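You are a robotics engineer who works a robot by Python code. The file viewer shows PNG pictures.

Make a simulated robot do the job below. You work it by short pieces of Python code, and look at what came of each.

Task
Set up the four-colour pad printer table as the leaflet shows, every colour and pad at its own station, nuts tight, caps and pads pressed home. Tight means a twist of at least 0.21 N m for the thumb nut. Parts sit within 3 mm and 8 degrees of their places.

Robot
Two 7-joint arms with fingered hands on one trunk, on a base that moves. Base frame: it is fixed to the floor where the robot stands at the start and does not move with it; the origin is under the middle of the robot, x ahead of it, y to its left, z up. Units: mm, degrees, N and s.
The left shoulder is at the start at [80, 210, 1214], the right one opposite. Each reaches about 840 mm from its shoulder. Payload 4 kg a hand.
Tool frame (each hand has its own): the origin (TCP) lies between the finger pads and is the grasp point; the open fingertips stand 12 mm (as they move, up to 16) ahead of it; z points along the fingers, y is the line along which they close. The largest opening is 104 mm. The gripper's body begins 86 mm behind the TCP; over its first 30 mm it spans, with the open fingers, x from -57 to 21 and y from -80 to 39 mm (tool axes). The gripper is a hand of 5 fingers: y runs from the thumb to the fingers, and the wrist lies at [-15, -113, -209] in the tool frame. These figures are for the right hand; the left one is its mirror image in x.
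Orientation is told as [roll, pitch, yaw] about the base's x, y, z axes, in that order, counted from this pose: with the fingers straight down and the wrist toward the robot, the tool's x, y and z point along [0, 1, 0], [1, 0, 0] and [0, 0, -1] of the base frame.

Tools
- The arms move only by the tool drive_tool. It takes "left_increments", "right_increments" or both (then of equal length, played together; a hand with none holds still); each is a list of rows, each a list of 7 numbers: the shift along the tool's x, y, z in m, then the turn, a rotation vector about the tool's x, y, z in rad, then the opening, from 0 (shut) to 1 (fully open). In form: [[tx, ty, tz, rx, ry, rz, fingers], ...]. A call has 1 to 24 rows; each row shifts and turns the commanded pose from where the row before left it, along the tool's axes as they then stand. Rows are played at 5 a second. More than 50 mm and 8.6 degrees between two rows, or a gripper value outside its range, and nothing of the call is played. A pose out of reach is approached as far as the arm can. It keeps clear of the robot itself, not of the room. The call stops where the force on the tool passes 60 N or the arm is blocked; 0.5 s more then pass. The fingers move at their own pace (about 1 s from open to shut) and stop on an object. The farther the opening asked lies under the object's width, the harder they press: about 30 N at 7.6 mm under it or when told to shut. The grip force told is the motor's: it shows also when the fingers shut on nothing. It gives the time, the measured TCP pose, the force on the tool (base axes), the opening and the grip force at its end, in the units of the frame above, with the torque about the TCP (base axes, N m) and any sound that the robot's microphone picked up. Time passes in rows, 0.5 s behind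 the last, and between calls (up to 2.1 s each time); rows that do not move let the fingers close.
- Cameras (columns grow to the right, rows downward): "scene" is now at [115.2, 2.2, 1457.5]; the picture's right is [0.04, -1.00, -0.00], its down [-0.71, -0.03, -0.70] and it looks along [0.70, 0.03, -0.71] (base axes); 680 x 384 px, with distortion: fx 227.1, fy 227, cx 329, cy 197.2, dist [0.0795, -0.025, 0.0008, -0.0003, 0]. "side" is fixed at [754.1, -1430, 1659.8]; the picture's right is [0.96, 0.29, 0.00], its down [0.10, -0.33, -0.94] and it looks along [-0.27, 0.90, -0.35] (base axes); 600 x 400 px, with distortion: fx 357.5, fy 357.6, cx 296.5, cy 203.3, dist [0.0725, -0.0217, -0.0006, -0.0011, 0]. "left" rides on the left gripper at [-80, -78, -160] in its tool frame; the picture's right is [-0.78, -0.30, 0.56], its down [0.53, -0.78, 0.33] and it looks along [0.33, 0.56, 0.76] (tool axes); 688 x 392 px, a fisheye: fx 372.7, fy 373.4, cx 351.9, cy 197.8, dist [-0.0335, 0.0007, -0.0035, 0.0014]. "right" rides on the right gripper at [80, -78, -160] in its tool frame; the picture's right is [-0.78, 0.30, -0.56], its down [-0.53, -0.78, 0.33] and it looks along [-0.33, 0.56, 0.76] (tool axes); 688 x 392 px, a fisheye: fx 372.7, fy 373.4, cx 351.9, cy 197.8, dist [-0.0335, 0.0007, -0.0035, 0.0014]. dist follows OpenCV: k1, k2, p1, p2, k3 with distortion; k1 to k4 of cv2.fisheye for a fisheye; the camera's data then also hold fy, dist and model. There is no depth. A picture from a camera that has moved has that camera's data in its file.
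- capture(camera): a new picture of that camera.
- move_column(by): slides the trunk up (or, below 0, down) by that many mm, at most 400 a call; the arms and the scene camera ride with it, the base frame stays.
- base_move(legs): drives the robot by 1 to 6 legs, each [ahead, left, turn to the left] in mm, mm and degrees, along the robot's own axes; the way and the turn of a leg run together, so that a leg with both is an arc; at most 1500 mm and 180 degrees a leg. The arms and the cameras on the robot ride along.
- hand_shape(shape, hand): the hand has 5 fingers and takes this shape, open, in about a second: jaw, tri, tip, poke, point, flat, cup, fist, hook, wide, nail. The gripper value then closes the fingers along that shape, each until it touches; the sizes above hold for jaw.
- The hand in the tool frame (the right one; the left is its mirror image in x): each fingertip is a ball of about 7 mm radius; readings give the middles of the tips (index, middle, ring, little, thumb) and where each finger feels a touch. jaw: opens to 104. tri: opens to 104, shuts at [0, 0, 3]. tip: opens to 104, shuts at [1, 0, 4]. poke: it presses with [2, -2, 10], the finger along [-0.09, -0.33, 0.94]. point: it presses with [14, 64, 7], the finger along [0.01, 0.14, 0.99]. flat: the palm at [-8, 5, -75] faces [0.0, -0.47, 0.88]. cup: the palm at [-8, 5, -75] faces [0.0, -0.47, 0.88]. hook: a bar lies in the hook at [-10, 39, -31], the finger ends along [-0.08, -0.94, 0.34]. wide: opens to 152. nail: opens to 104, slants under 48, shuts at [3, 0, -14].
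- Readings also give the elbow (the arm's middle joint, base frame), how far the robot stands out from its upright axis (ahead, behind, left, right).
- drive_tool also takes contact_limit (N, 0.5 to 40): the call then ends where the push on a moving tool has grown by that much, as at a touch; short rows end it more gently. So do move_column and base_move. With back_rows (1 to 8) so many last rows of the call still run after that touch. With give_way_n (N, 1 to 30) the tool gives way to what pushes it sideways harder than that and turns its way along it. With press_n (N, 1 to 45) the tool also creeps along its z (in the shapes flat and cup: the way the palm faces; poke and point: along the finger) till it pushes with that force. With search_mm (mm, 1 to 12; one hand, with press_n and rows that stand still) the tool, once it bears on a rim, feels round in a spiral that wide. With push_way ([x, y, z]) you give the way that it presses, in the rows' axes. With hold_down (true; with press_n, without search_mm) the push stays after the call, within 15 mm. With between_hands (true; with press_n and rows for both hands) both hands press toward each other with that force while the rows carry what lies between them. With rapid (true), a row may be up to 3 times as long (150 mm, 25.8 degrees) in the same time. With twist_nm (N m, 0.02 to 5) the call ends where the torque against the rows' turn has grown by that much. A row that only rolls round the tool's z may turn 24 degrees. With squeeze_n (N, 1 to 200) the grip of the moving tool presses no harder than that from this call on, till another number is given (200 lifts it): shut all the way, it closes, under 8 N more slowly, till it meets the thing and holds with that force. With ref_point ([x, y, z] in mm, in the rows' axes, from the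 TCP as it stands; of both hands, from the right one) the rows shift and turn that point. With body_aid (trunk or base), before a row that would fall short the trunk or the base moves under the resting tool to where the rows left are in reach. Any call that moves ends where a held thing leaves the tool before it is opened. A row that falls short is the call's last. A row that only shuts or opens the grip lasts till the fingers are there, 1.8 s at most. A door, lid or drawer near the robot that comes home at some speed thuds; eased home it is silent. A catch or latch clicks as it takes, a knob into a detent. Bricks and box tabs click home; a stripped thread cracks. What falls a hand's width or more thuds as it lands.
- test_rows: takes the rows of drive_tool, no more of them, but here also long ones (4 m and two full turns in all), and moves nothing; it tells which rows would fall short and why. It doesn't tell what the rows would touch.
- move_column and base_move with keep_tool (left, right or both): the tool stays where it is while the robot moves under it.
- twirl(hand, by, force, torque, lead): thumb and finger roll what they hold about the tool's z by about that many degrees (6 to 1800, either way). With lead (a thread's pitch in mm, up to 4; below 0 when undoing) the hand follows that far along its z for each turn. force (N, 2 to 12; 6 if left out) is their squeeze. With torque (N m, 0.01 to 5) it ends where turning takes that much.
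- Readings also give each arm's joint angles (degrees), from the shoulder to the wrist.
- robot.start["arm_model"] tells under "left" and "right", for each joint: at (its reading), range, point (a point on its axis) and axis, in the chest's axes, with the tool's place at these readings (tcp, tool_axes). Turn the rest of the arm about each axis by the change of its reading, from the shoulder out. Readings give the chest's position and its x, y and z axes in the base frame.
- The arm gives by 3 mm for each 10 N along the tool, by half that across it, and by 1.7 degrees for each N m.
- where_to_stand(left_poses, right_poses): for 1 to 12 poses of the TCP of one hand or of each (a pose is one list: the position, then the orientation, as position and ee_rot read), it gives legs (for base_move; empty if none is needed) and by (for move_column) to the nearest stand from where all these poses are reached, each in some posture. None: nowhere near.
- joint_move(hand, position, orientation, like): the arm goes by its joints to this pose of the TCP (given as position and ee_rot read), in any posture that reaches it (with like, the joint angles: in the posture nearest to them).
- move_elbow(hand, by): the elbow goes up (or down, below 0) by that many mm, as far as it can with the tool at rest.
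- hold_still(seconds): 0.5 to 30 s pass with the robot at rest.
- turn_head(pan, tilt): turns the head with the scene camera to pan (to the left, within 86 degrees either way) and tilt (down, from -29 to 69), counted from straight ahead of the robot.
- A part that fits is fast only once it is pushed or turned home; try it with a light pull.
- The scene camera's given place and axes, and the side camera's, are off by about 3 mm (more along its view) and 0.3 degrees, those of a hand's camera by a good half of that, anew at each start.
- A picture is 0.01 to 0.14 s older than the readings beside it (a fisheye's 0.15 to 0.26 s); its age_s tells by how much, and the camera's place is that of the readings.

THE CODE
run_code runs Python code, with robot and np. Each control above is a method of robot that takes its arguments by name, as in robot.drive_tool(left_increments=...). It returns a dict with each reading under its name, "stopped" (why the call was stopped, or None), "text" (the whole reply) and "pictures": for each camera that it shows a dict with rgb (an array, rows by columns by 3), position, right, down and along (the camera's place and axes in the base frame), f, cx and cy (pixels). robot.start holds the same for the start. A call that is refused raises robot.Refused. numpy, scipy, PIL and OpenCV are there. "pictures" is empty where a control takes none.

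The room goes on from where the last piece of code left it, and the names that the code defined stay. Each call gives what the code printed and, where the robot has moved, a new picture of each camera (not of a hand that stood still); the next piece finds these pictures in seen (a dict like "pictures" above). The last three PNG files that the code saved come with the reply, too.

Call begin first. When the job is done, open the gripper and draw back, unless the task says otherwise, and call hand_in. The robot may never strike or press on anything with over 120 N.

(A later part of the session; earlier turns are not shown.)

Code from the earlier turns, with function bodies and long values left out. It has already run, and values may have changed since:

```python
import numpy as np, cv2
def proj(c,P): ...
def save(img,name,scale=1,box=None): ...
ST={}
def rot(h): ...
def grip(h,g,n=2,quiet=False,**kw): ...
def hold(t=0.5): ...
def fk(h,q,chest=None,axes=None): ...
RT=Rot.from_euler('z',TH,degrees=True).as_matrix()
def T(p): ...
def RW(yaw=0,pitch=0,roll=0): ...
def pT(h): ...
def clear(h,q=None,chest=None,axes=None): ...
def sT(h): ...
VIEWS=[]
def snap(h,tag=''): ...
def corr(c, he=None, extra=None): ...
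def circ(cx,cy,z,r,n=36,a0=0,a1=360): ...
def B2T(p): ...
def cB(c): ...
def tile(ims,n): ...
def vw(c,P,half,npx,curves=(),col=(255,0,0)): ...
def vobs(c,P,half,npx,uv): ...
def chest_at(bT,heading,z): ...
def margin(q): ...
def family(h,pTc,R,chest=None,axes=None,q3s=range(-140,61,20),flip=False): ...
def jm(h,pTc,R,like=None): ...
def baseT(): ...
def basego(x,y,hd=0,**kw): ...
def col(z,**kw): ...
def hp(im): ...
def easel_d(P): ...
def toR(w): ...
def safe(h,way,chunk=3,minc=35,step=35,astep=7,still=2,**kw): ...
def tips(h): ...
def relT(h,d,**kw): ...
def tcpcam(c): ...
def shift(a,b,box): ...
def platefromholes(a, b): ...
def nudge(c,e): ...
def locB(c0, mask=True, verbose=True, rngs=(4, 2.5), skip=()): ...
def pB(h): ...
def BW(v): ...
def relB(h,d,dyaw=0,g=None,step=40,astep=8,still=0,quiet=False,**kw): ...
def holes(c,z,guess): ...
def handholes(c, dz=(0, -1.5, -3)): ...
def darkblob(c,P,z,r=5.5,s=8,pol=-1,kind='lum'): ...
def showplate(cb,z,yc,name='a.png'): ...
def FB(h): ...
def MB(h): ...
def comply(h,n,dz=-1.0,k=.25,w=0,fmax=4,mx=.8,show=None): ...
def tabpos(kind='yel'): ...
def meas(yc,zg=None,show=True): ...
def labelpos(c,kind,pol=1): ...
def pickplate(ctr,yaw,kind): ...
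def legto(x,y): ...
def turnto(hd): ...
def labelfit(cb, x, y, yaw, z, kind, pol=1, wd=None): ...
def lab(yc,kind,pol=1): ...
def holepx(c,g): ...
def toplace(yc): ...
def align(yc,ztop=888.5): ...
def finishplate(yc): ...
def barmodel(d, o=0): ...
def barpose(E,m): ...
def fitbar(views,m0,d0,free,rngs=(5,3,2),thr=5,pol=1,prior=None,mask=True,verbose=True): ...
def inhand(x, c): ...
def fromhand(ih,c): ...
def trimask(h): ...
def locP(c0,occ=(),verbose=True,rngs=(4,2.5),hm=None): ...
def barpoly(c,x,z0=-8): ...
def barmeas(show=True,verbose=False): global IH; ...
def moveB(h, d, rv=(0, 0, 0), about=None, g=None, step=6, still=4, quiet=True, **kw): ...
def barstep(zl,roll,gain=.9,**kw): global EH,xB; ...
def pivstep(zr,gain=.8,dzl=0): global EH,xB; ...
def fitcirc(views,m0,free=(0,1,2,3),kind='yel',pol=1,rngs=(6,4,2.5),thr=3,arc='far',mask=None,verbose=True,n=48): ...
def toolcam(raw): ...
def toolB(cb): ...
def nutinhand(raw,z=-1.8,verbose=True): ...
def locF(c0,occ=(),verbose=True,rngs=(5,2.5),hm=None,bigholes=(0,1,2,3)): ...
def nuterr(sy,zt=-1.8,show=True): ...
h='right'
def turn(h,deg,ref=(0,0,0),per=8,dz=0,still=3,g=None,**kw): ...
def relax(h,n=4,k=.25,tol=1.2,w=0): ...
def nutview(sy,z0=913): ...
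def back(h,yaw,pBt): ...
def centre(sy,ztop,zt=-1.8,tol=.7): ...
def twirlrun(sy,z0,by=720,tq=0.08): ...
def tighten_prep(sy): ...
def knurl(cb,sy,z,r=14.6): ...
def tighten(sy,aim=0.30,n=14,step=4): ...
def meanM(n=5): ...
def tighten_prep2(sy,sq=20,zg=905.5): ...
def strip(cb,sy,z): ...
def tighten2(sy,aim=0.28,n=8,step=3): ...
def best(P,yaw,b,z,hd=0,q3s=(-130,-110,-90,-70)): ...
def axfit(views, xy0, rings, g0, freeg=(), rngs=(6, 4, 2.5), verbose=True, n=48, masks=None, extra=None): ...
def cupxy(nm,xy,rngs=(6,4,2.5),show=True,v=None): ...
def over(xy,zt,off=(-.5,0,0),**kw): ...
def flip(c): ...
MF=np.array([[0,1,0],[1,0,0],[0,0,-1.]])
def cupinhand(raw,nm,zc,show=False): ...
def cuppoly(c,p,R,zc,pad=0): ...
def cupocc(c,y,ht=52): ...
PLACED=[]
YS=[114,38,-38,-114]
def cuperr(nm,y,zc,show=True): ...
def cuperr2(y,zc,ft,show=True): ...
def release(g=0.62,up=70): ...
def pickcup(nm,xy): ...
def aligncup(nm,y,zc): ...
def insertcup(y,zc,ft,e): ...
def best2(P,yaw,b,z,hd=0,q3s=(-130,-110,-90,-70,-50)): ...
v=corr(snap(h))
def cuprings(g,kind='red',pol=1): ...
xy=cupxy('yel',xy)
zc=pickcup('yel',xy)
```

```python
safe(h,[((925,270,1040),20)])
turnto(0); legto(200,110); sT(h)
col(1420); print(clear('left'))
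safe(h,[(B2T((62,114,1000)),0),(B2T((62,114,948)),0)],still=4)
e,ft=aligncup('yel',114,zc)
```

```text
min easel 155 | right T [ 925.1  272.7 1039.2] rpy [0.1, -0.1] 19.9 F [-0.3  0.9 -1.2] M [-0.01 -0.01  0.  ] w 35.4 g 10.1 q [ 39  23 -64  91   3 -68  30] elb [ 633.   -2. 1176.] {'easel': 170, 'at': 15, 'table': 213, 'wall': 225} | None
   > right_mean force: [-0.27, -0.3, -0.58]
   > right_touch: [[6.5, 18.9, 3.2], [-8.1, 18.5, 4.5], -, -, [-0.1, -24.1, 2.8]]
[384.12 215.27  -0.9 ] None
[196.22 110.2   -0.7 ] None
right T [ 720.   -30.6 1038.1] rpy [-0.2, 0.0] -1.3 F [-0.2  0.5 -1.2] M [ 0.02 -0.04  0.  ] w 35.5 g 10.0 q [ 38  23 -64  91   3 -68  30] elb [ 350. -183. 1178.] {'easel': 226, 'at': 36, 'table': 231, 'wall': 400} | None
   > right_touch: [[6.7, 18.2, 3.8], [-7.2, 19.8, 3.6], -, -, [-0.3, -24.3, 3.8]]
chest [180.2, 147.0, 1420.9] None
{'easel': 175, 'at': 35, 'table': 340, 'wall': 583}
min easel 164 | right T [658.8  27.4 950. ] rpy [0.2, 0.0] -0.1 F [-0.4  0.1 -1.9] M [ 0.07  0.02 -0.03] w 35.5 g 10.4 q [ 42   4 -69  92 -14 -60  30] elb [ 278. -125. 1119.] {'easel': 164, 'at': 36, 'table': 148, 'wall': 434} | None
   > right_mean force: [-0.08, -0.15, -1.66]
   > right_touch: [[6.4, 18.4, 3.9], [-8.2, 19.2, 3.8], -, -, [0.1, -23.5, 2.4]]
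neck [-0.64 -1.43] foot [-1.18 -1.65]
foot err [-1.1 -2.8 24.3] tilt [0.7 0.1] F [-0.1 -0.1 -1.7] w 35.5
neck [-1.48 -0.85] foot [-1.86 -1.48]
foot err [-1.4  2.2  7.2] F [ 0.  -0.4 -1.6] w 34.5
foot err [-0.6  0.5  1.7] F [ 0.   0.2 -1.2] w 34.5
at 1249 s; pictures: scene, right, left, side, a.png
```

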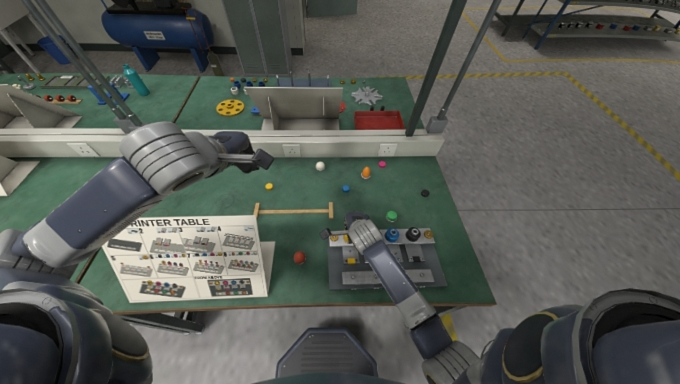

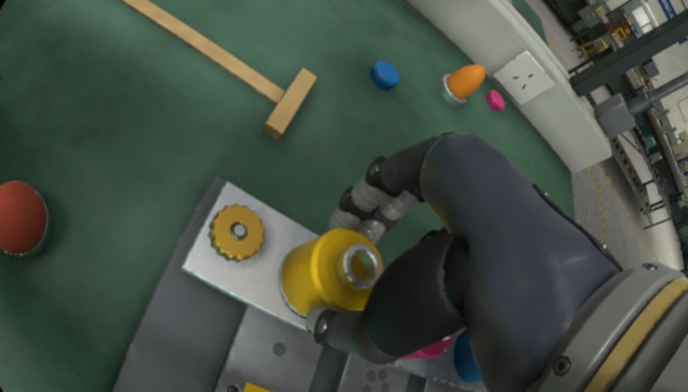

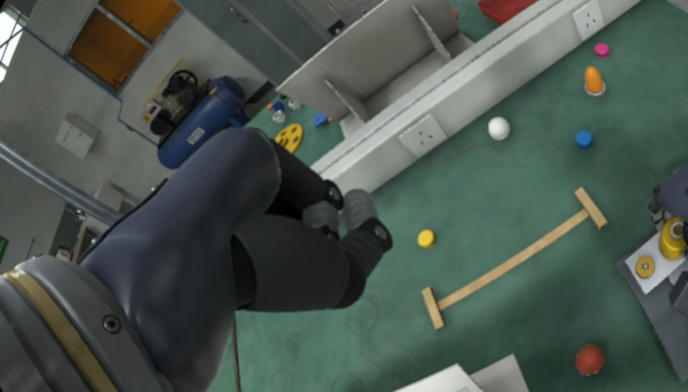

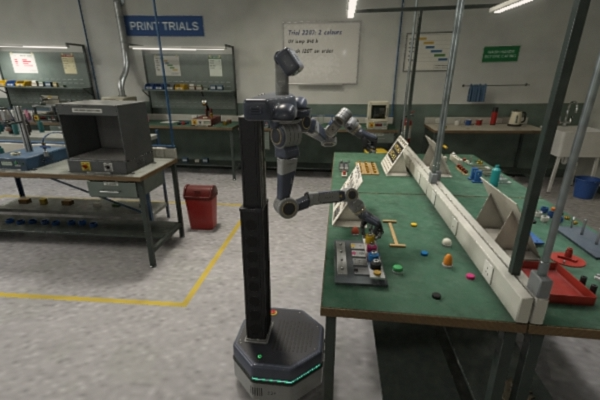

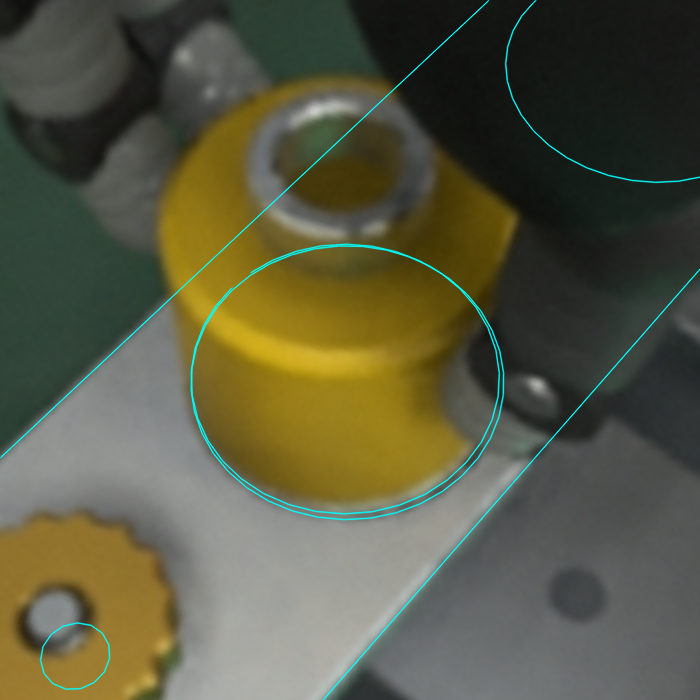

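```python
e=insertcup(114,zc,ft,e)
```

```text
foot err [-0.4 -0.1  0.8] F [ 0.   0.2 -1.3] w 34.5
0 [ 65.3 113.9 925. ] F [-0.6 -0.3 -0.9] M [-0.02  0.01  0.01] w 34.5  
1 [ 66.1 114.7 923.3] F [-0.7 -0.2 -1.3] M [-0.02 -0.02  0.02] w 34.1  
2 [ 65.7 113.4 923.1] F [-0.2 -0.3 -1.1] M [-0.   -0.01  0.02] w 34.1  
3 [ 65.8 112.9 921.9] F [-0.1 -0.2 -1.3] M [ 0.    0.01 -0.02] w 34.1  
foot err [ 0.7  0.1 -4. ] F [-0.1 -0.2 -1.3] w 34.1
0 [ 65.6 113.9 921. ] F [ 0.  -0.2 -1.5] M [-0.03 -0.01  0.  ] w 34.1  
1 [ 64.9 115.4 917.7] F [ 0.5 -0.8 -1.4] M [ 0.    0.02 -0.01] w 34.1  
2 [ 65.7 113.4 917.4] F [-0.5 -0.5 -0.9] M [ 0.05 -0.   -0.02] w 34.1  
3 [ 65.9 113.9 913.9] F [-0.4 -0.3 -1.3] M [-0.01 -0.02  0.  ] w 34.1  
4 [ 65.6 115.3 913.3] F [-0.  -0.7 -1.5] M [-0.04 -0.05  0.02] w 34.1  
5 [ 65.2 114.  911.2] F [ 0.2 -0.3 -1.3] M [ 0.01 -0.02  0.02] w 35.0  
6 [ 66.  115.2 910.2] F [-0.1  0.   0.4] M [ 0.03  0.04 -0.01] w 36.1  
7 [ 65.6 115.3 909.8] F [0.8 0.5 2.6] M [ 0.    0.01 -0.01] w 37.2  
bears 4.05
foot err [ -0.5   0.5 -15.3] F [0.8 0.5 2.6] w 37.2
at 1263 s; pictures: scene, right, side, a.png
```

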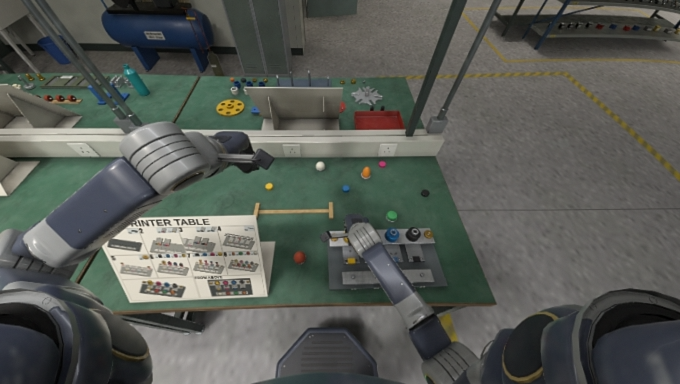

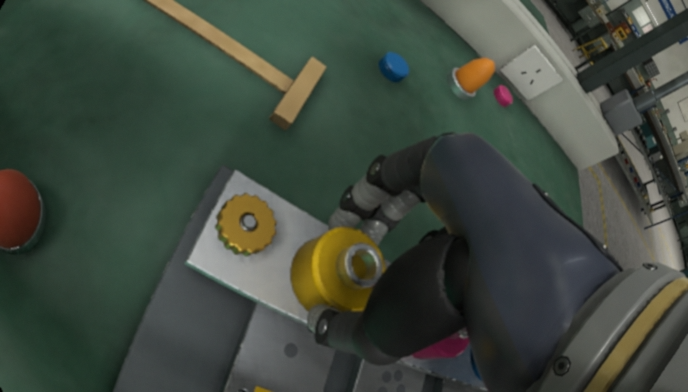

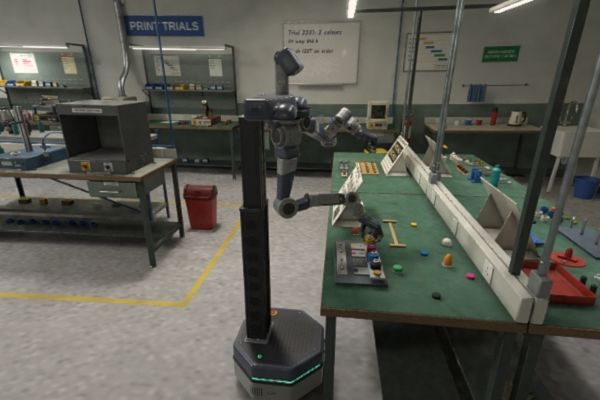

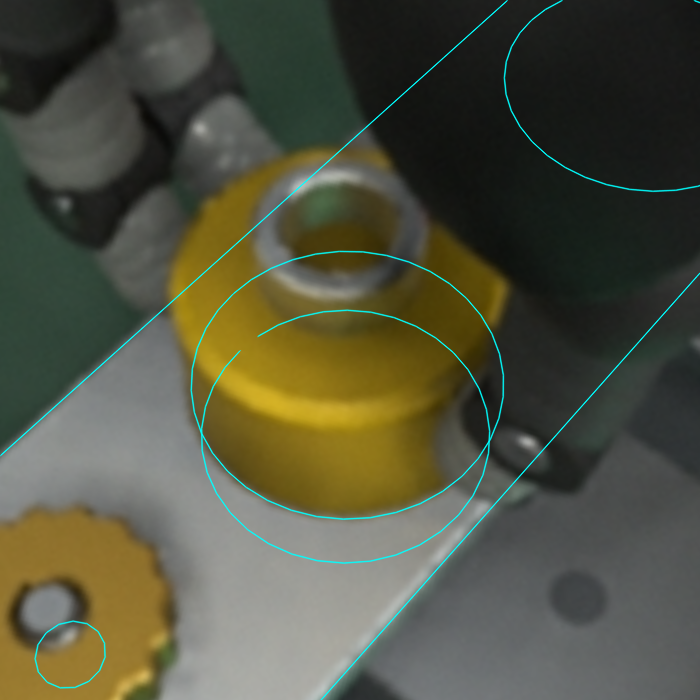

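```python
release(up=70); PLACED.append(114)
def locF2(raw,extra=()):
    c0=cB(corr(raw)); return locF(raw,occ=[cupocc(c0,yy,62) for yy in PLACED]+list(extra),verbose=True,bigholes=())
FV=[]
for P,yw in (((40,-20,1000),0),((30,-130,990),0),((130,-90,990),0)):
    safe(h,[(B2T(P),yw)],still=4); FV.append(locF2(snap(h)))
NM={114:'yel',38:'mag',-38:'cy',-114:'blk'}
for y in YS:
    k=('yel',-1,'far') if y==114 else ('lum',1,'all')
    try: m=fitcirc(FV,(62.8,y,928.5,10.7),free=(0,1,2),kind=k[0],pol=k[1],arc=k[2],rngs=(4,2.5))
    except Exception as ex: print(y,ex)
save(tile([vw(v,(62,0,900),(170,70),1000,[circ(62.8,y,928.5,10.7) for y in YS],(0,255,255)) for v in FV],1),'a.png')
```

```text
after opening F [-0.2  0.4  0.1] [[6.6, 18.9, 3.6], [-7.4, 19.6, 3.2], None, None, [-0.1, -23.7, 3.2]]
min easel 265 | right T [ 637.7 -105.4 1001.1] rpy [-0.2, 0.1] -0.1 F [ 0.2  0.5 -1.1] M [0.03 0.   0.03] w 65.4 g 0.0 q [ 55  -6 -48 107   2 -67 -10] elb [ 239.  -70. 1122.] {'easel': 300, 'at': 36, 'table': 201, 'wall': 464} | None
   > right_mean force: [-0.15, -0.26, 0.1]
locF [-0.08  0.15 -1.   -0.04 -0.31  0.05] [(0, 8), (2, 3), (3, 11), (4, 12), (5, 27), (7, 10), (8, 10), (10, 9), (11, 10), (12, 10), (14, 10), (15, 9), (16, 8), (18, 3), (19, 9), (24, 45), (25, 25), (27, 10)] med 0.26
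min easel 383 | right T [ 630.1 -220.9  992.1] rpy [-0.2, -0.1] 0.3 F [0.3 0.1 0.4] M [-0.02  0.03  0.01] w 65.4 g 0.0 q [ 63   1 -35 101  19 -69 -31] elb [ 262.  -98. 1125.] {'easel': 414, 'at': 36, 'table': 191, 'wall': 469} | None
   > right_mean force: [0.09, -0.19, -0.02]
locF [ 0.09  0.72 -0.74 -0.1  -0.04  0.16] [(0, 8), (4, 18), (5, 39), (10, 9), (12, 10), (14, 9), (15, 9), (16, 10), (18, 9), (19, 9), (20, 6), (22, 9), (23, 9), (24, 59), (25, 25), (26, 6)] med 0.2
min easel 359 | right T [ 732.3 -169.9  991.5] rpy [0.3, 0.1] 0.0 F [-0.   0.3  0.4] M [ 0.01 -0.01 -0.02] w 65.4 g 0.1 q [ 49  20 -46  85  16 -62  -3] elb [ 324. -177. 1135.] {'easel': 359, 'at': 36, 'table': 190, 'wall': 371} | None
   > right_mean force: [0.57, 0.01, 0.03]
locF [-0.35  0.92  2.35  0.01  0.01  0.08] [(10, 4), (14, 4), (15, 9), (24, 22), (25, 48)] med 0.5
[ 63.   114.84 927.25  10.7 ] n 54 med 0.19
[ 61.61  37.92 928.91  10.7 ] n 144 med 0.25
[ 62.   -38.75 928.77  10.7 ] n 144 med 0.5
[  61.92 -113.98  930.66   10.7 ] n 61 med 0.25
at 1275 s; pictures: scene, right, side, a.png
```

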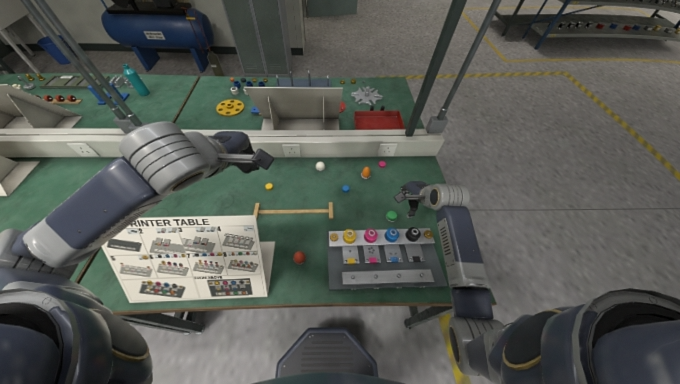

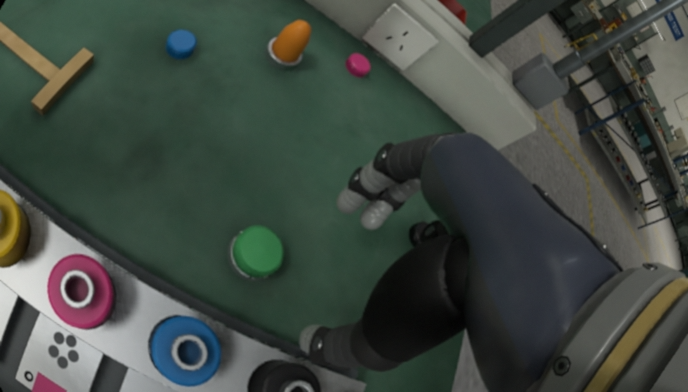

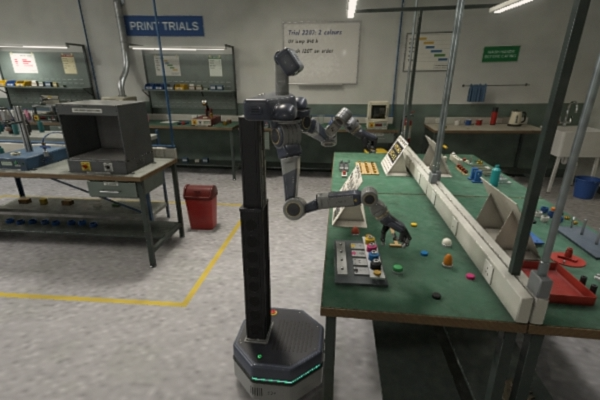

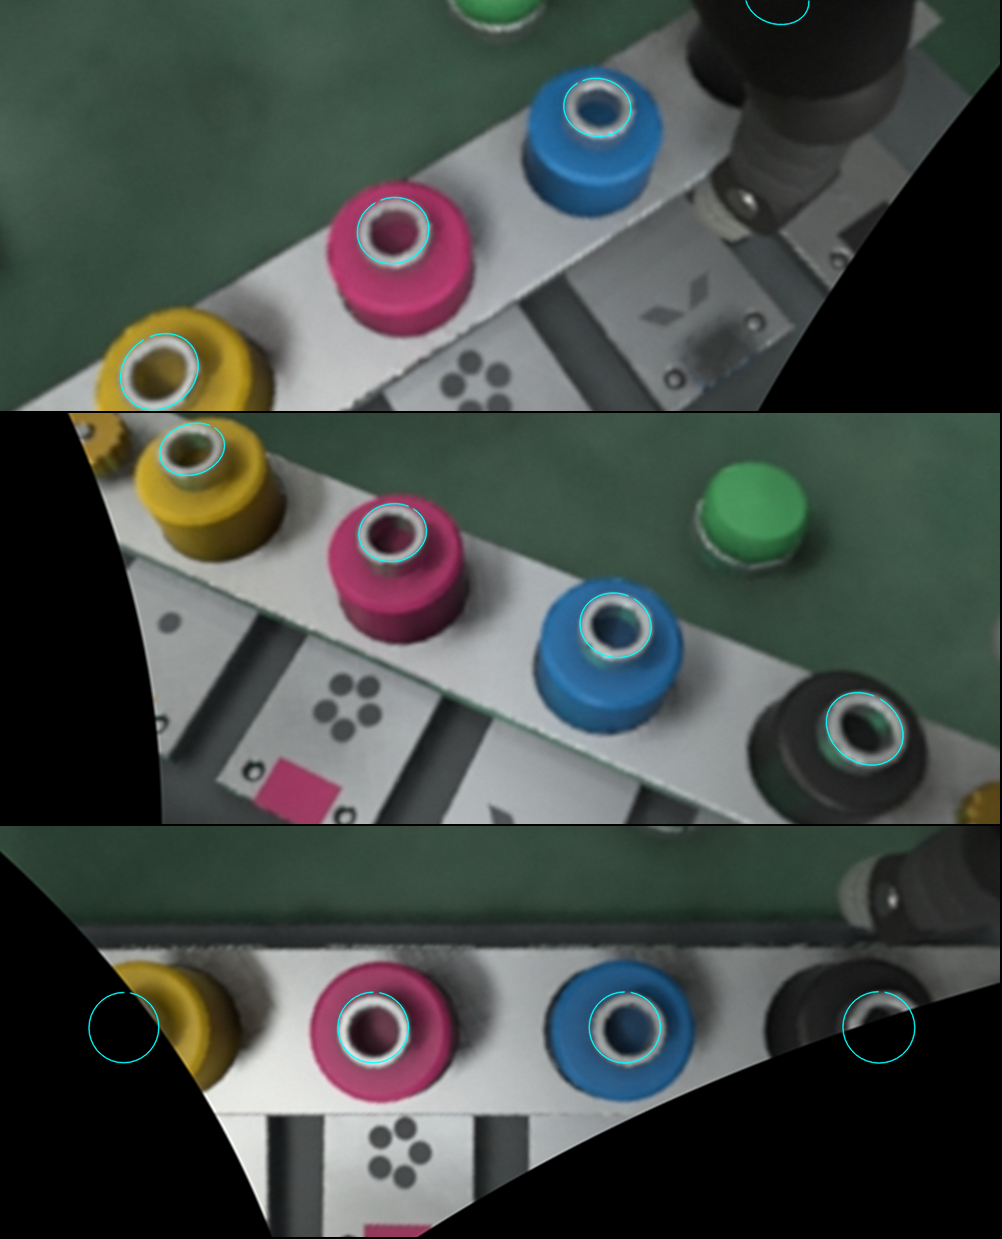

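```python
grip(h,0.5,n=1,quiet=True)
safe(h,[((760,-60,1010),0)])
legto(290,110); print(clear('left'))
KV=[]
for P in ((850,-40,960),(800,-10,915),(905,-30,920),(905,26,900)):
    safe(h,[(P,0)],still=5); KV.append(corr(snap(h)))
save(tile([vw(v,(907,26,856),30,480) for v in KV],2),'a.png')
```

```text
min easel 258 | right T [ 760.3  -60.3 1007.5] rpy [0.3, 0.1] 0.0 F [-0.5  0.6 -0.4] M [0.   0.   0.01] w 51.2 g 0.0 q [ 30  25 -48  84   7 -65  19] elb [ 369. -170. 1142.] {'easel': 258, 'at': 36, 'table': 195, 'wall': 351} | None
   > right_mean force: [0.2, 0.13, -0.11]
[299.13 113.38  -0.8 ] None
{'easel': 140, 'at': 8, 'table': 338, 'wall': 510}
min easel 264 | right T [848.9 -39.6 959.7] rpy [0.2, 0.0] -0.2 F [ 0.1 -0.2  0.4] M [-0.02 -0.01 -0.01] w 51.3 g 0.0 q [ 27  22 -49  78   3 -58  23] elb [ 451. -160. 1138.] {'easel': 264, 'at': 36, 'table': 161, 'wall': 252} | None
   > right_mean force: [0.26, 0.07, -0.17]
min easel 211 | right T [798.6  -7.9 914.5] rpy [-0.4, -0.1] 0.3 F [ 0.7 -0.2  0.4] M [0.02 0.03 0.03] w 51.3 g 0.0 q [ 27  11 -50  79  -8 -52  26] elb [ 403. -137. 1123.] {'easel': 211, 'at': 36, 'table': 116, 'wall': 289} | None
   > right_mean force: [-0.34, -0.19, 0.12]
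min easel 266 | right T [908.5 -35.  918.2] rpy [0.0, 0.2] -0.2 F [-0.1  0.  -0.6] M [ 0.01 -0.01  0.02] w 51.3 g 0.1 q [ 17  34 -48  55   8 -46  28] elb [ 515. -160. 1165.] {'easel': 289, 'at': 36, 'table': 119, 'wall': 183} | None
   > right_mean force: [0.06, -0.01, -0.16]
min easel 236 | right T [902.3  26.  901.3] rpy [0.0, -0.2] 0.2 F [-0.7  0.4  0.6] M [-0.02  0.   -0.04] w 51.3 g 0.0 q [  7  34 -48  50   2 -44  40] elb [ 526. -137. 1166.] {'easel': 236, 'at': 36, 'table': 102, 'wall': 185} | None
   > right_mean force: [0.05, 0.08, 0.04]
at 1288 s; pictures: scene, right, left, side, a.png
```

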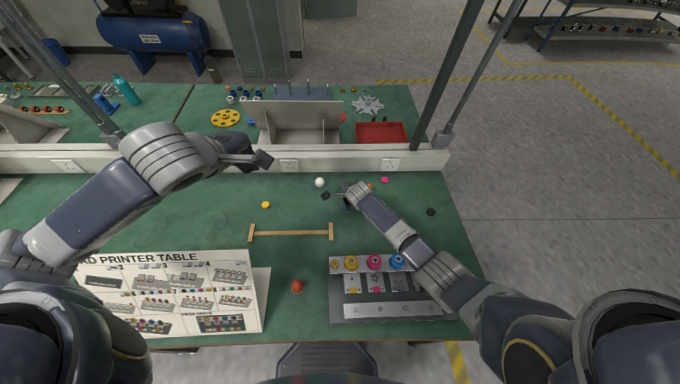

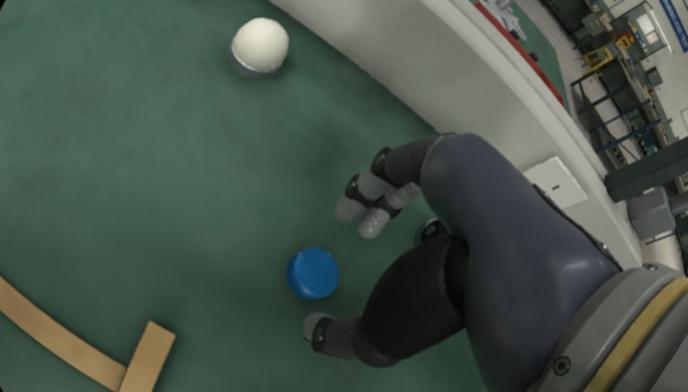

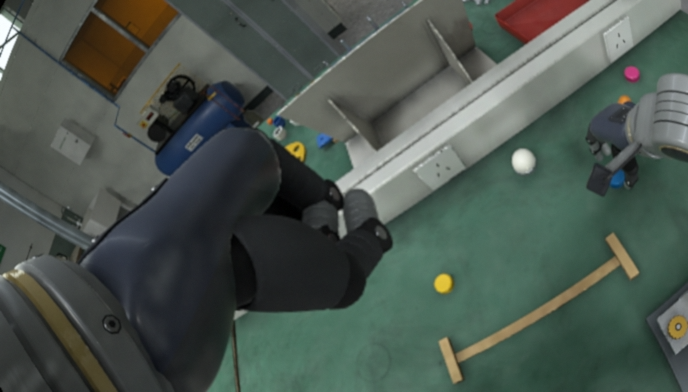

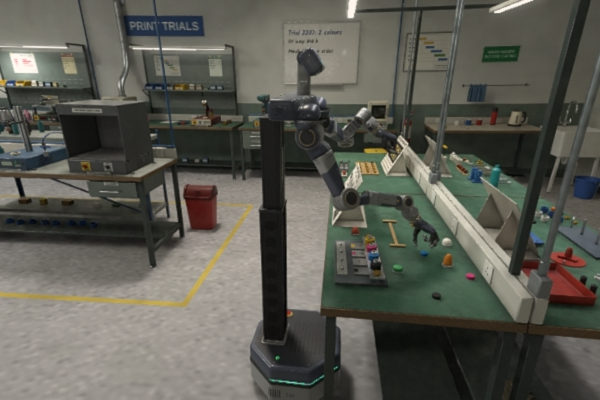

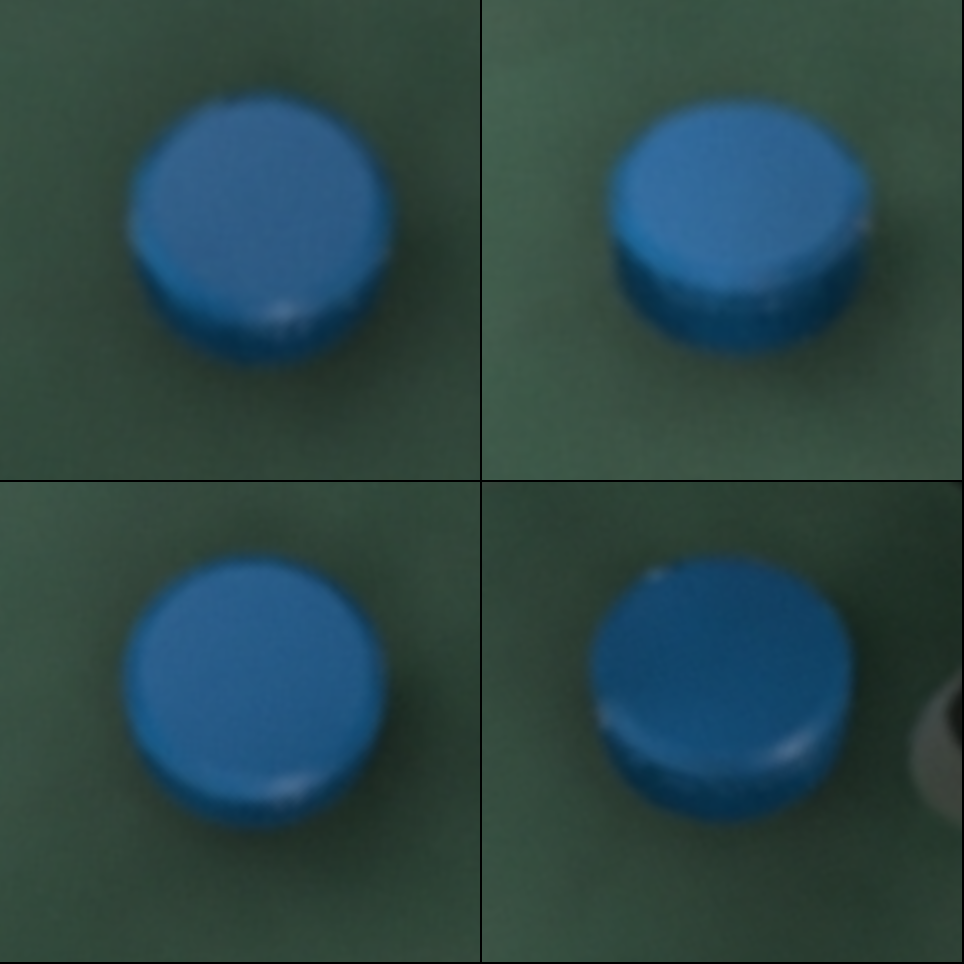

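```python
def caprings(g,kind='blue',pol=1):
    z0,ht,r=g
    return [(z0+ht,r,kind,pol,'far',2),(z0,r,kind,pol,'near',1.5)]
gK,XY=axfit(KV,(908,23),caprings,(850,12,16),freeg=(1,2),rngs=(8,5,3))
save(tile([vw(v,(907,26,856),30,480,[circ(*xy,r[0],r[1]) for r in caprings(gK)],(255,255,0)) for v,xy in zip(KV,XY)],2),'a.png')
```

```text
g [850.   11.3  16. ] xy [[908.6, 23.3], [909.3, 23.2], [910.6, 23.3], [910.7, 22.4]] n [28, 18, 28, 18, 28, 16, 28, 17] med 0.12
at 1288 s; pictures: a.png
```

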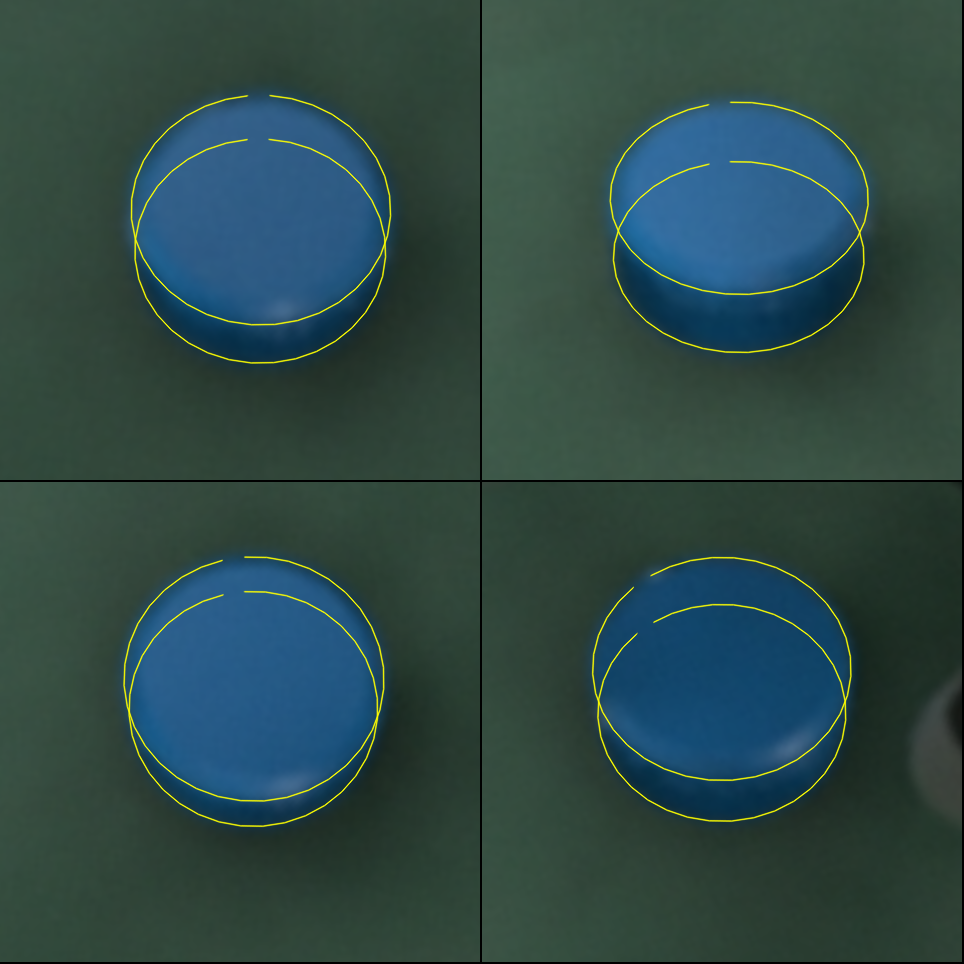

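```python
KK={'mag':('red',1),'blk':('gr',-1),'cy':('blue',1),'yel':('yel',1)}
def capxy(nm,xy,rngs=(6,4,2.5),show=True,v=None):
    v=v or corr(snap(h)); rg=lambda g:caprings(g,*KK[nm])
    g,XY=axfit([v],xy,rg,gK,rngs=rngs); xy=XY[0]
    if show: save(vw(v,(*xy,856),45,600,[circ(*xy,r[0],r[1]) for r in rg(gK)],(255,255,255)),'a.png')
    return xy
def capinhand(raw,nm,zc,show=False):
    c=flip(toolcam(raw)); g=gK.copy(); g[0]=-zc; rg=lambda g:caprings(g,*KK[nm])
    _,A=axfit([c],(0,-1),lambda g:rg(g)[:1],g,masks=[False],verbose=False,n=72)
    _,Bq=axfit([c],A[0],lambda g:rg(g)[1:],g,masks=[lambda uv:uv[:,1]<291],verbose=False,n=96,rngs=(4,2.5))
    if show: save(vw(c,(0,0,-5),35,600,[circ(*A[0],*rg(g)[0][:2]),circ(*Bq[0],*rg(g)[1][:2])],(255,255,255)),'b.png')
    print('top',A[0],'foot',Bq[0]); return A[0],Bq[0]
def downto(xy,meas,off=(-.7,0,0),z1=880,z2=866):
    over(xy,z1,off,step=8,contact_limit=3,quiet=True); assert not ST['stopped']
    x2=meas(xy); assert np.abs(x2-xy).max()<5; xy=x2
    over(xy,z2,off,step=6,contact_limit=3,quiet=True); assert not ST['stopped']
    for i in range(2):
        xy=meas(xy); d=np.r_[xy,z2]-(pT(h)+RT.T@rot(h)@np.array(off)); print('off',d); assert np.abs(d).max()<6
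        if np.abs(d[:2]).max()<1.5: break
        relT(h,d*.7,still=4,quiet=True)
    return xy
def touchtable():
    relT(h,(0,0,-7),step=.7,still=0,contact_limit=1.2,quiet=True); print('touch',pT(h),ST['stopped']); hold(.5); print(FB(h))
    for i in range(3):
        if FB(h)[2]<.5: break
        relT(h,(0,0,.3+.25*FB(h)[2]),still=4,quiet=True); print(pT(h),FB(h))
xy=XY[-1]; over(xy,898,(-.7,0,0),quiet=True); xy=capxy('cy',xy)
xy=downto(xy,lambda q:capxy('cy',q)); touchtable(); xy=capxy('cy',xy); print(xy-pT(h)[:2])
```

```text
g [850.   11.3  16. ] xy [[908.4, 23.0]] n [28, 16] med 0.2
g [850.   11.3  16. ] xy [[909.7, 23.5]] n [28, 16] med 0.13
g [850.   11.3  16. ] xy [[909.7, 24.1]] n [18, 16] med 0.2
off [-1.79 -2.24 -0.7 ]
g [850.   11.3  16. ] xy [[908.8, 22.5]] n [20, 17] med 0.17
off [-1.11 -1.7  -1.  ]
touch [909.33  22.54 861.1 ] stopped in row 8 (right hand): the force on the tool changed by as much as was asked; the commanded pose now lies on the row's line, as far along as the tool got
[0.06 0.01 0.43]
g [850.   11.3  16. ] xy [[909.4, 23.1]] n [20, 16] med 0.09
[0.21 0.52]
at 1297 s; pictures: scene, right, side, a.png
```

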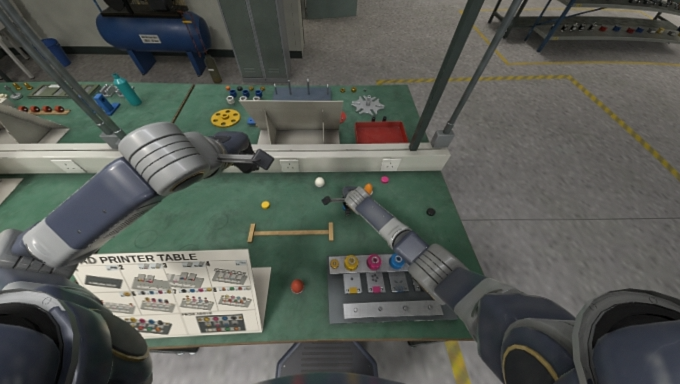

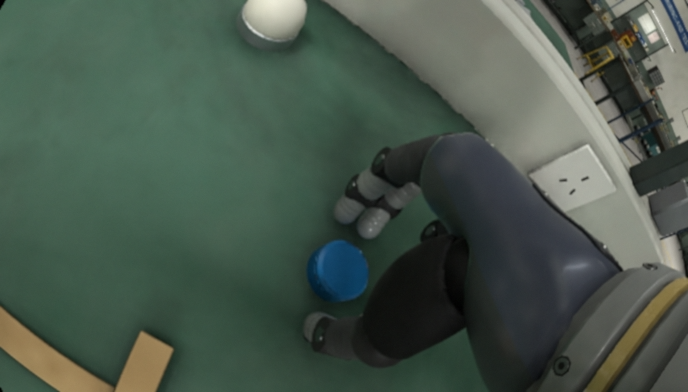

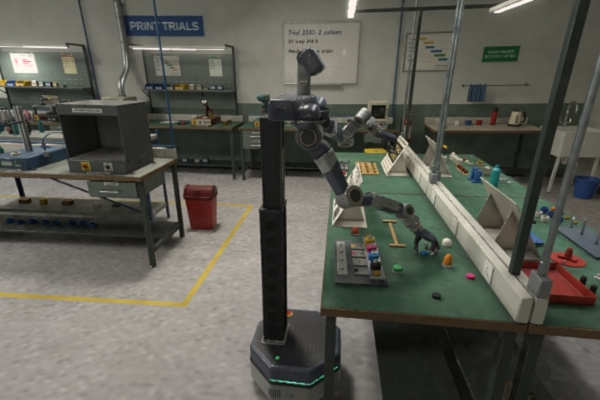

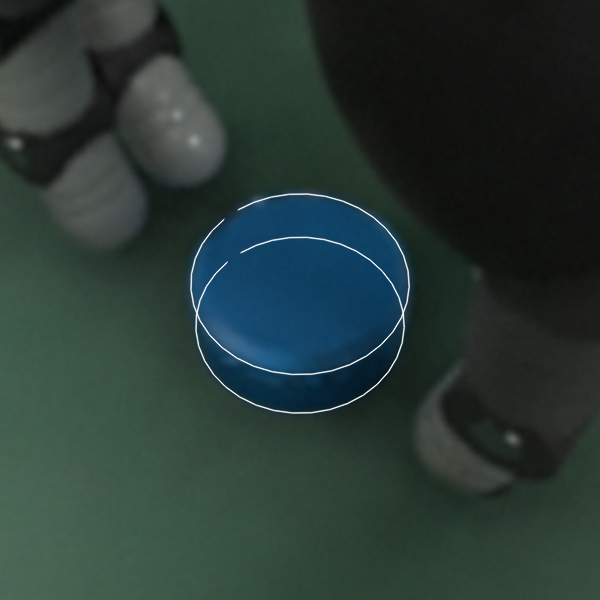

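```python
def closecap(nm):
    grip(h,0.40,n=2,quiet=True,squeeze_n=10); grip(h,0.0,n=7)
    t0=capinhand(snap(h),nm,11.8)
    relT(h,(0,0,16),step=4,still=4)
    return capinhand(snap(h),nm,11.8,True)
tp,ft=closecap('cy')
```

```text
right T [909.2  22.6 861.2] rpy [0.0, -0.2] 0.2 F [-0.3  0.1  0.9] M [ 0.01 -0.02  0.01] w 23.0 g 10.0 q [  2  37 -46  37   2 -35  42] elb [ 540. -122. 1174.] {'easel': 241, 'at': 36, 'table': 63, 'wall': 171} | None
   > right_mean force: [0.08, 0.05, 0.36]
   > right_touch: [[7.0, 13.0, 4.4], [-7.1, 14.6, 3.4], -, -, [-0.5, -17.3, 2.8]]
top [-0.33 -2.31] foot [-0.   -2.35]
right T [909.2  24.  878.5] rpy [0.1, -0.2] 0.2 F [ 0.8 -0.2  0.2] M [-0.03 -0.04  0.  ] w 23.0 g 9.9 q [  4  36 -46  42   2 -39  41] elb [ 537. -127. 1170.] {'easel': 242, 'at': 36, 'table': 79, 'wall': 173} | None
   > right_mean force: [0.26, 0.26, 0.05]
   > right_touch: [[7.5, 13.2, 4.4], [-7.1, 13.7, 4.2], -, -, [-0.1, -17.7, 2.3]]
top [-0.38 -2.19] foot [-0.17 -2.24]
at 1302 s; pictures: scene, right, side, b.png
```

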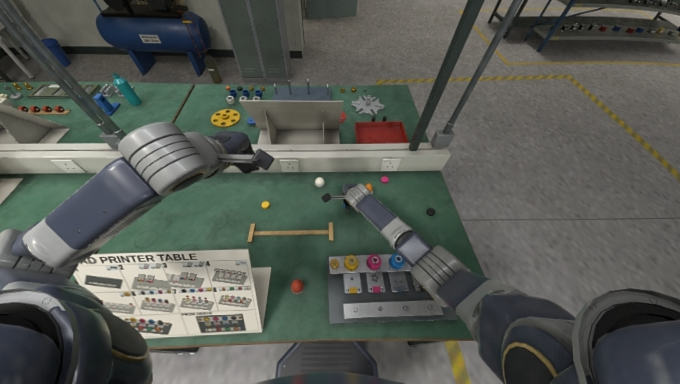

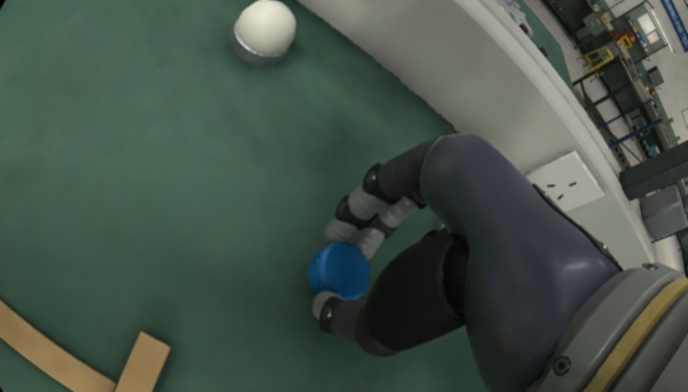

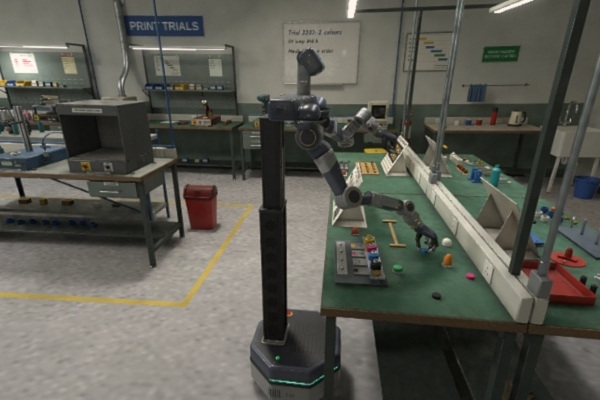

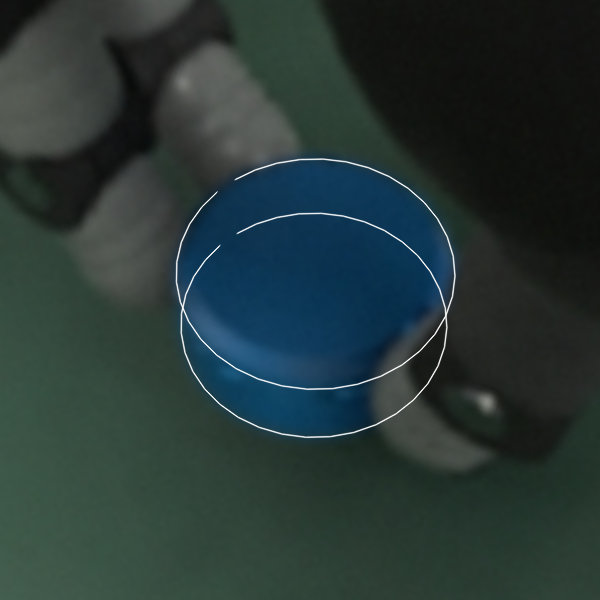

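```python
safe(h,[((905,20,1000),0),((850,-30,1010),0)])
legto(200,40)
ZN=929.0; ZK=11.8
def heldpoly(c,p,R,prof,pad=2):
    P=np.vstack([circ(0,-1,z,r+pad) for z,r in prof])@MF.T@R.T+p
    return cv2.convexHull(proj(c,P).astype(np.float32))
def capcam(verbose=False):
    raw=snap(h); c0=cB(corr(raw)); p,R=toolB(c0)
    hp_=heldpoly(c0,p,R,((-12,17),(2,17)))
    cb=locF(raw,occ=[cupocc(c0,yy,58) for yy in PLACED]+[hp_],verbose=verbose,bigholes=()); return raw,cb,hp_
def neckpos(y,cb,hp_):
    tm=trimask(h); mk=lambda uv: tm(uv)&np.array([cv2.pointPolygonTest(hp_,(float(u),float(v)),True)<-1 for u,v in uv])
    k=('yel',-1,'far') if y==114 else ('lum',1,'all')
    m=fitcirc([cb],(62.4,y,ZN,10.7),free=(0,1),kind=k[0],pol=k[1],arc=k[2],rngs=(4,2.5),mask=mk)
    save(vw(cb,(62,y,930),45,600,[circ(*m)],(255,255,0)),'b.png'); return m
safe(h,[(B2T((62,-38,1010)),0),(B2T((62,-38,988)),0)],still=5)
raw,cb,hp_=capcam(True); mn=neckpos(-38,cb,hp_); tp,ft=capinhand(raw,'cy',ZK)
```

```text
min easel 252 | right T [ 850.   -31.2 1012.5] rpy [0.1, 0.0] -0.3 F [ 0.5 -0.1  0.4] M [-0.   -0.01  0.02] w 23.0 g 9.7 q [ 24  25 -46  85   4 -67  24] elb [ 468. -160. 1143.] {'easel': 261, 'at': 36, 'table': 180, 'wall': 272} | None
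   > right_mean force: [-0.11, -0.29, 0.26]
   > right_touch: [[6.4, 14.0, 4.1], [-7.9, 14.4, 3.8], -, -, [0.0, -16.3, 3.0]]
[197.7   40.89  -0.9 ] None
min easel 315 | right T [ 662.8 -124.2  988.4] rpy [0.1, 0.1] 0.0 F [ 0.3 -0.2 -0.4] M [-0.    0.03 -0.02] w 22.9 g 9.8 q [ 37   1 -44 101  -4 -64   8] elb [ 258. -176. 1121.] {'easel': 315, 'at': 36, 'table': 189, 'wall': 439} | None
   > right_mean force: [0.41, -0.04, -0.04]
   > right_touch: [[7.3, 13.2, 4.0], [-7.2, 13.8, 3.8], -, -, [-0.5, -16.2, 2.7]]
locF [-2.01  1.37 -0.68 -0.   -0.48  0.11] [(4, 3), (5, 20), (8, 10), (10, 9), (11, 9), (12, 10), (14, 9), (15, 9), (18, 6), (19, 9), (24, 50), (25, 23), (26, 4), (27, 8)] med 0.26
[ 61.31 -38.21 929.    10.7 ] n 36 med 0.22
top [-0.22 -2.11] foot [-0.34 -2.16]
at 1309 s; pictures: scene, right, left, side, b.png
```

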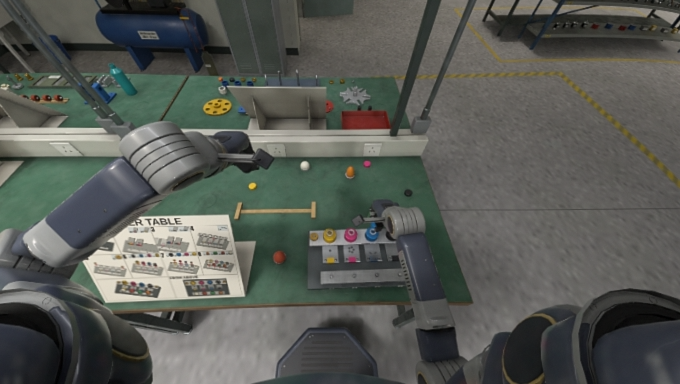

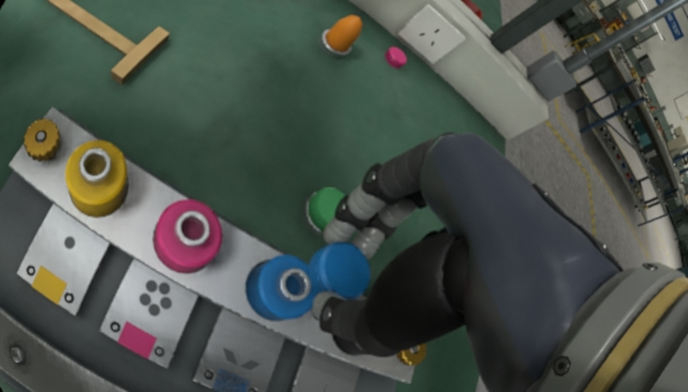

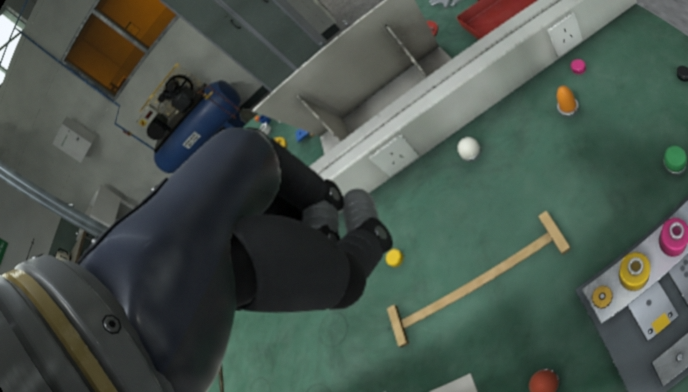

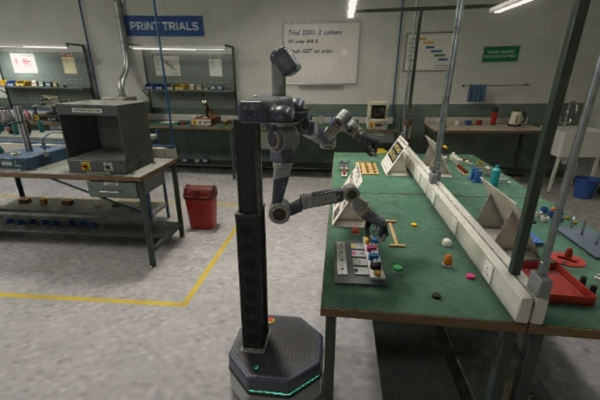

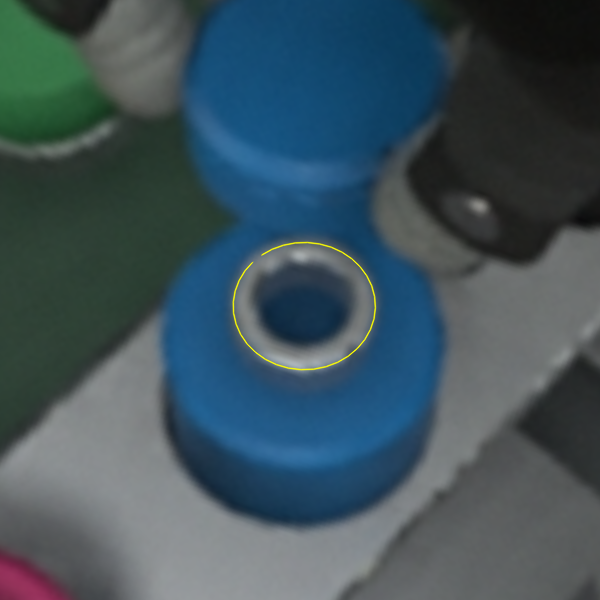

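```python
def caperr(nxy,ft,show=True,cam=None):
    raw,cb,hp_=cam or capcam(); p,R=toolB(cb); f=p+R@MF@np.r_[ft,-ZK]; e=f-[nxy[0],nxy[1],ZN]
    print('cap err',np.round(e,1),'F',np.round(FB(h),1),'M',np.round(MB(h),2),'w',ST['right_width'],'z',pB(h)[2])
    if show: save(vw(cb,(62,nxy[1],925),40,640,[circ(*nxy,ZN,10.7),circ(*nxy,916.7,22.6),circ(*f,16)],(255,255,0)),'a.png')
    return e
nxy=np.array([61.6,-38.4]); ft=(np.array(tp)+ft)/2
e=caperr(nxy,ft,cam=(raw,cb,hp_))
relB(h,np.array([0,0,16])-e,step=10,still=5,quiet=True); cam=capcam(); e=caperr(nxy,ft,cam=cam); neckpos(-38,cam[1],cam[2])
for i in range(4):
    relB(h,np.array([0,0,3.0])-e,step=4,still=4,quiet=True,contact_limit=3); e=caperr(nxy,ft)
    if np.abs(e[:2]).max()<.6 and e[2]<4: break
```

```text
cap err [-0.5 -1.6 47.3] F [ 0.4 -0.1 -0. ] M [-0.    0.03 -0.02] w 22.9 z 988.4
cap err [ 1.9  2.7 17. ] F [-0.  -0.2 -0.4] M [-0.01  0.03  0.  ] w 22.9 z 958.3
[ 62.4 -38.  929.   10.7] n 0 med nan
cap err [-0.8 -1.   2. ] F [-0.2 -0.1 -0.2] M [-0.02 -0.05 -0.05] w 22.9 z 945.1
cap err [-0.6  0.4  3.5] F [ 0.1 -0.3 -0.4] M [-0.02  0.04  0.01] w 22.9 z 944.0
at 1314 s; pictures: scene, right, side, b.png, a.png
```

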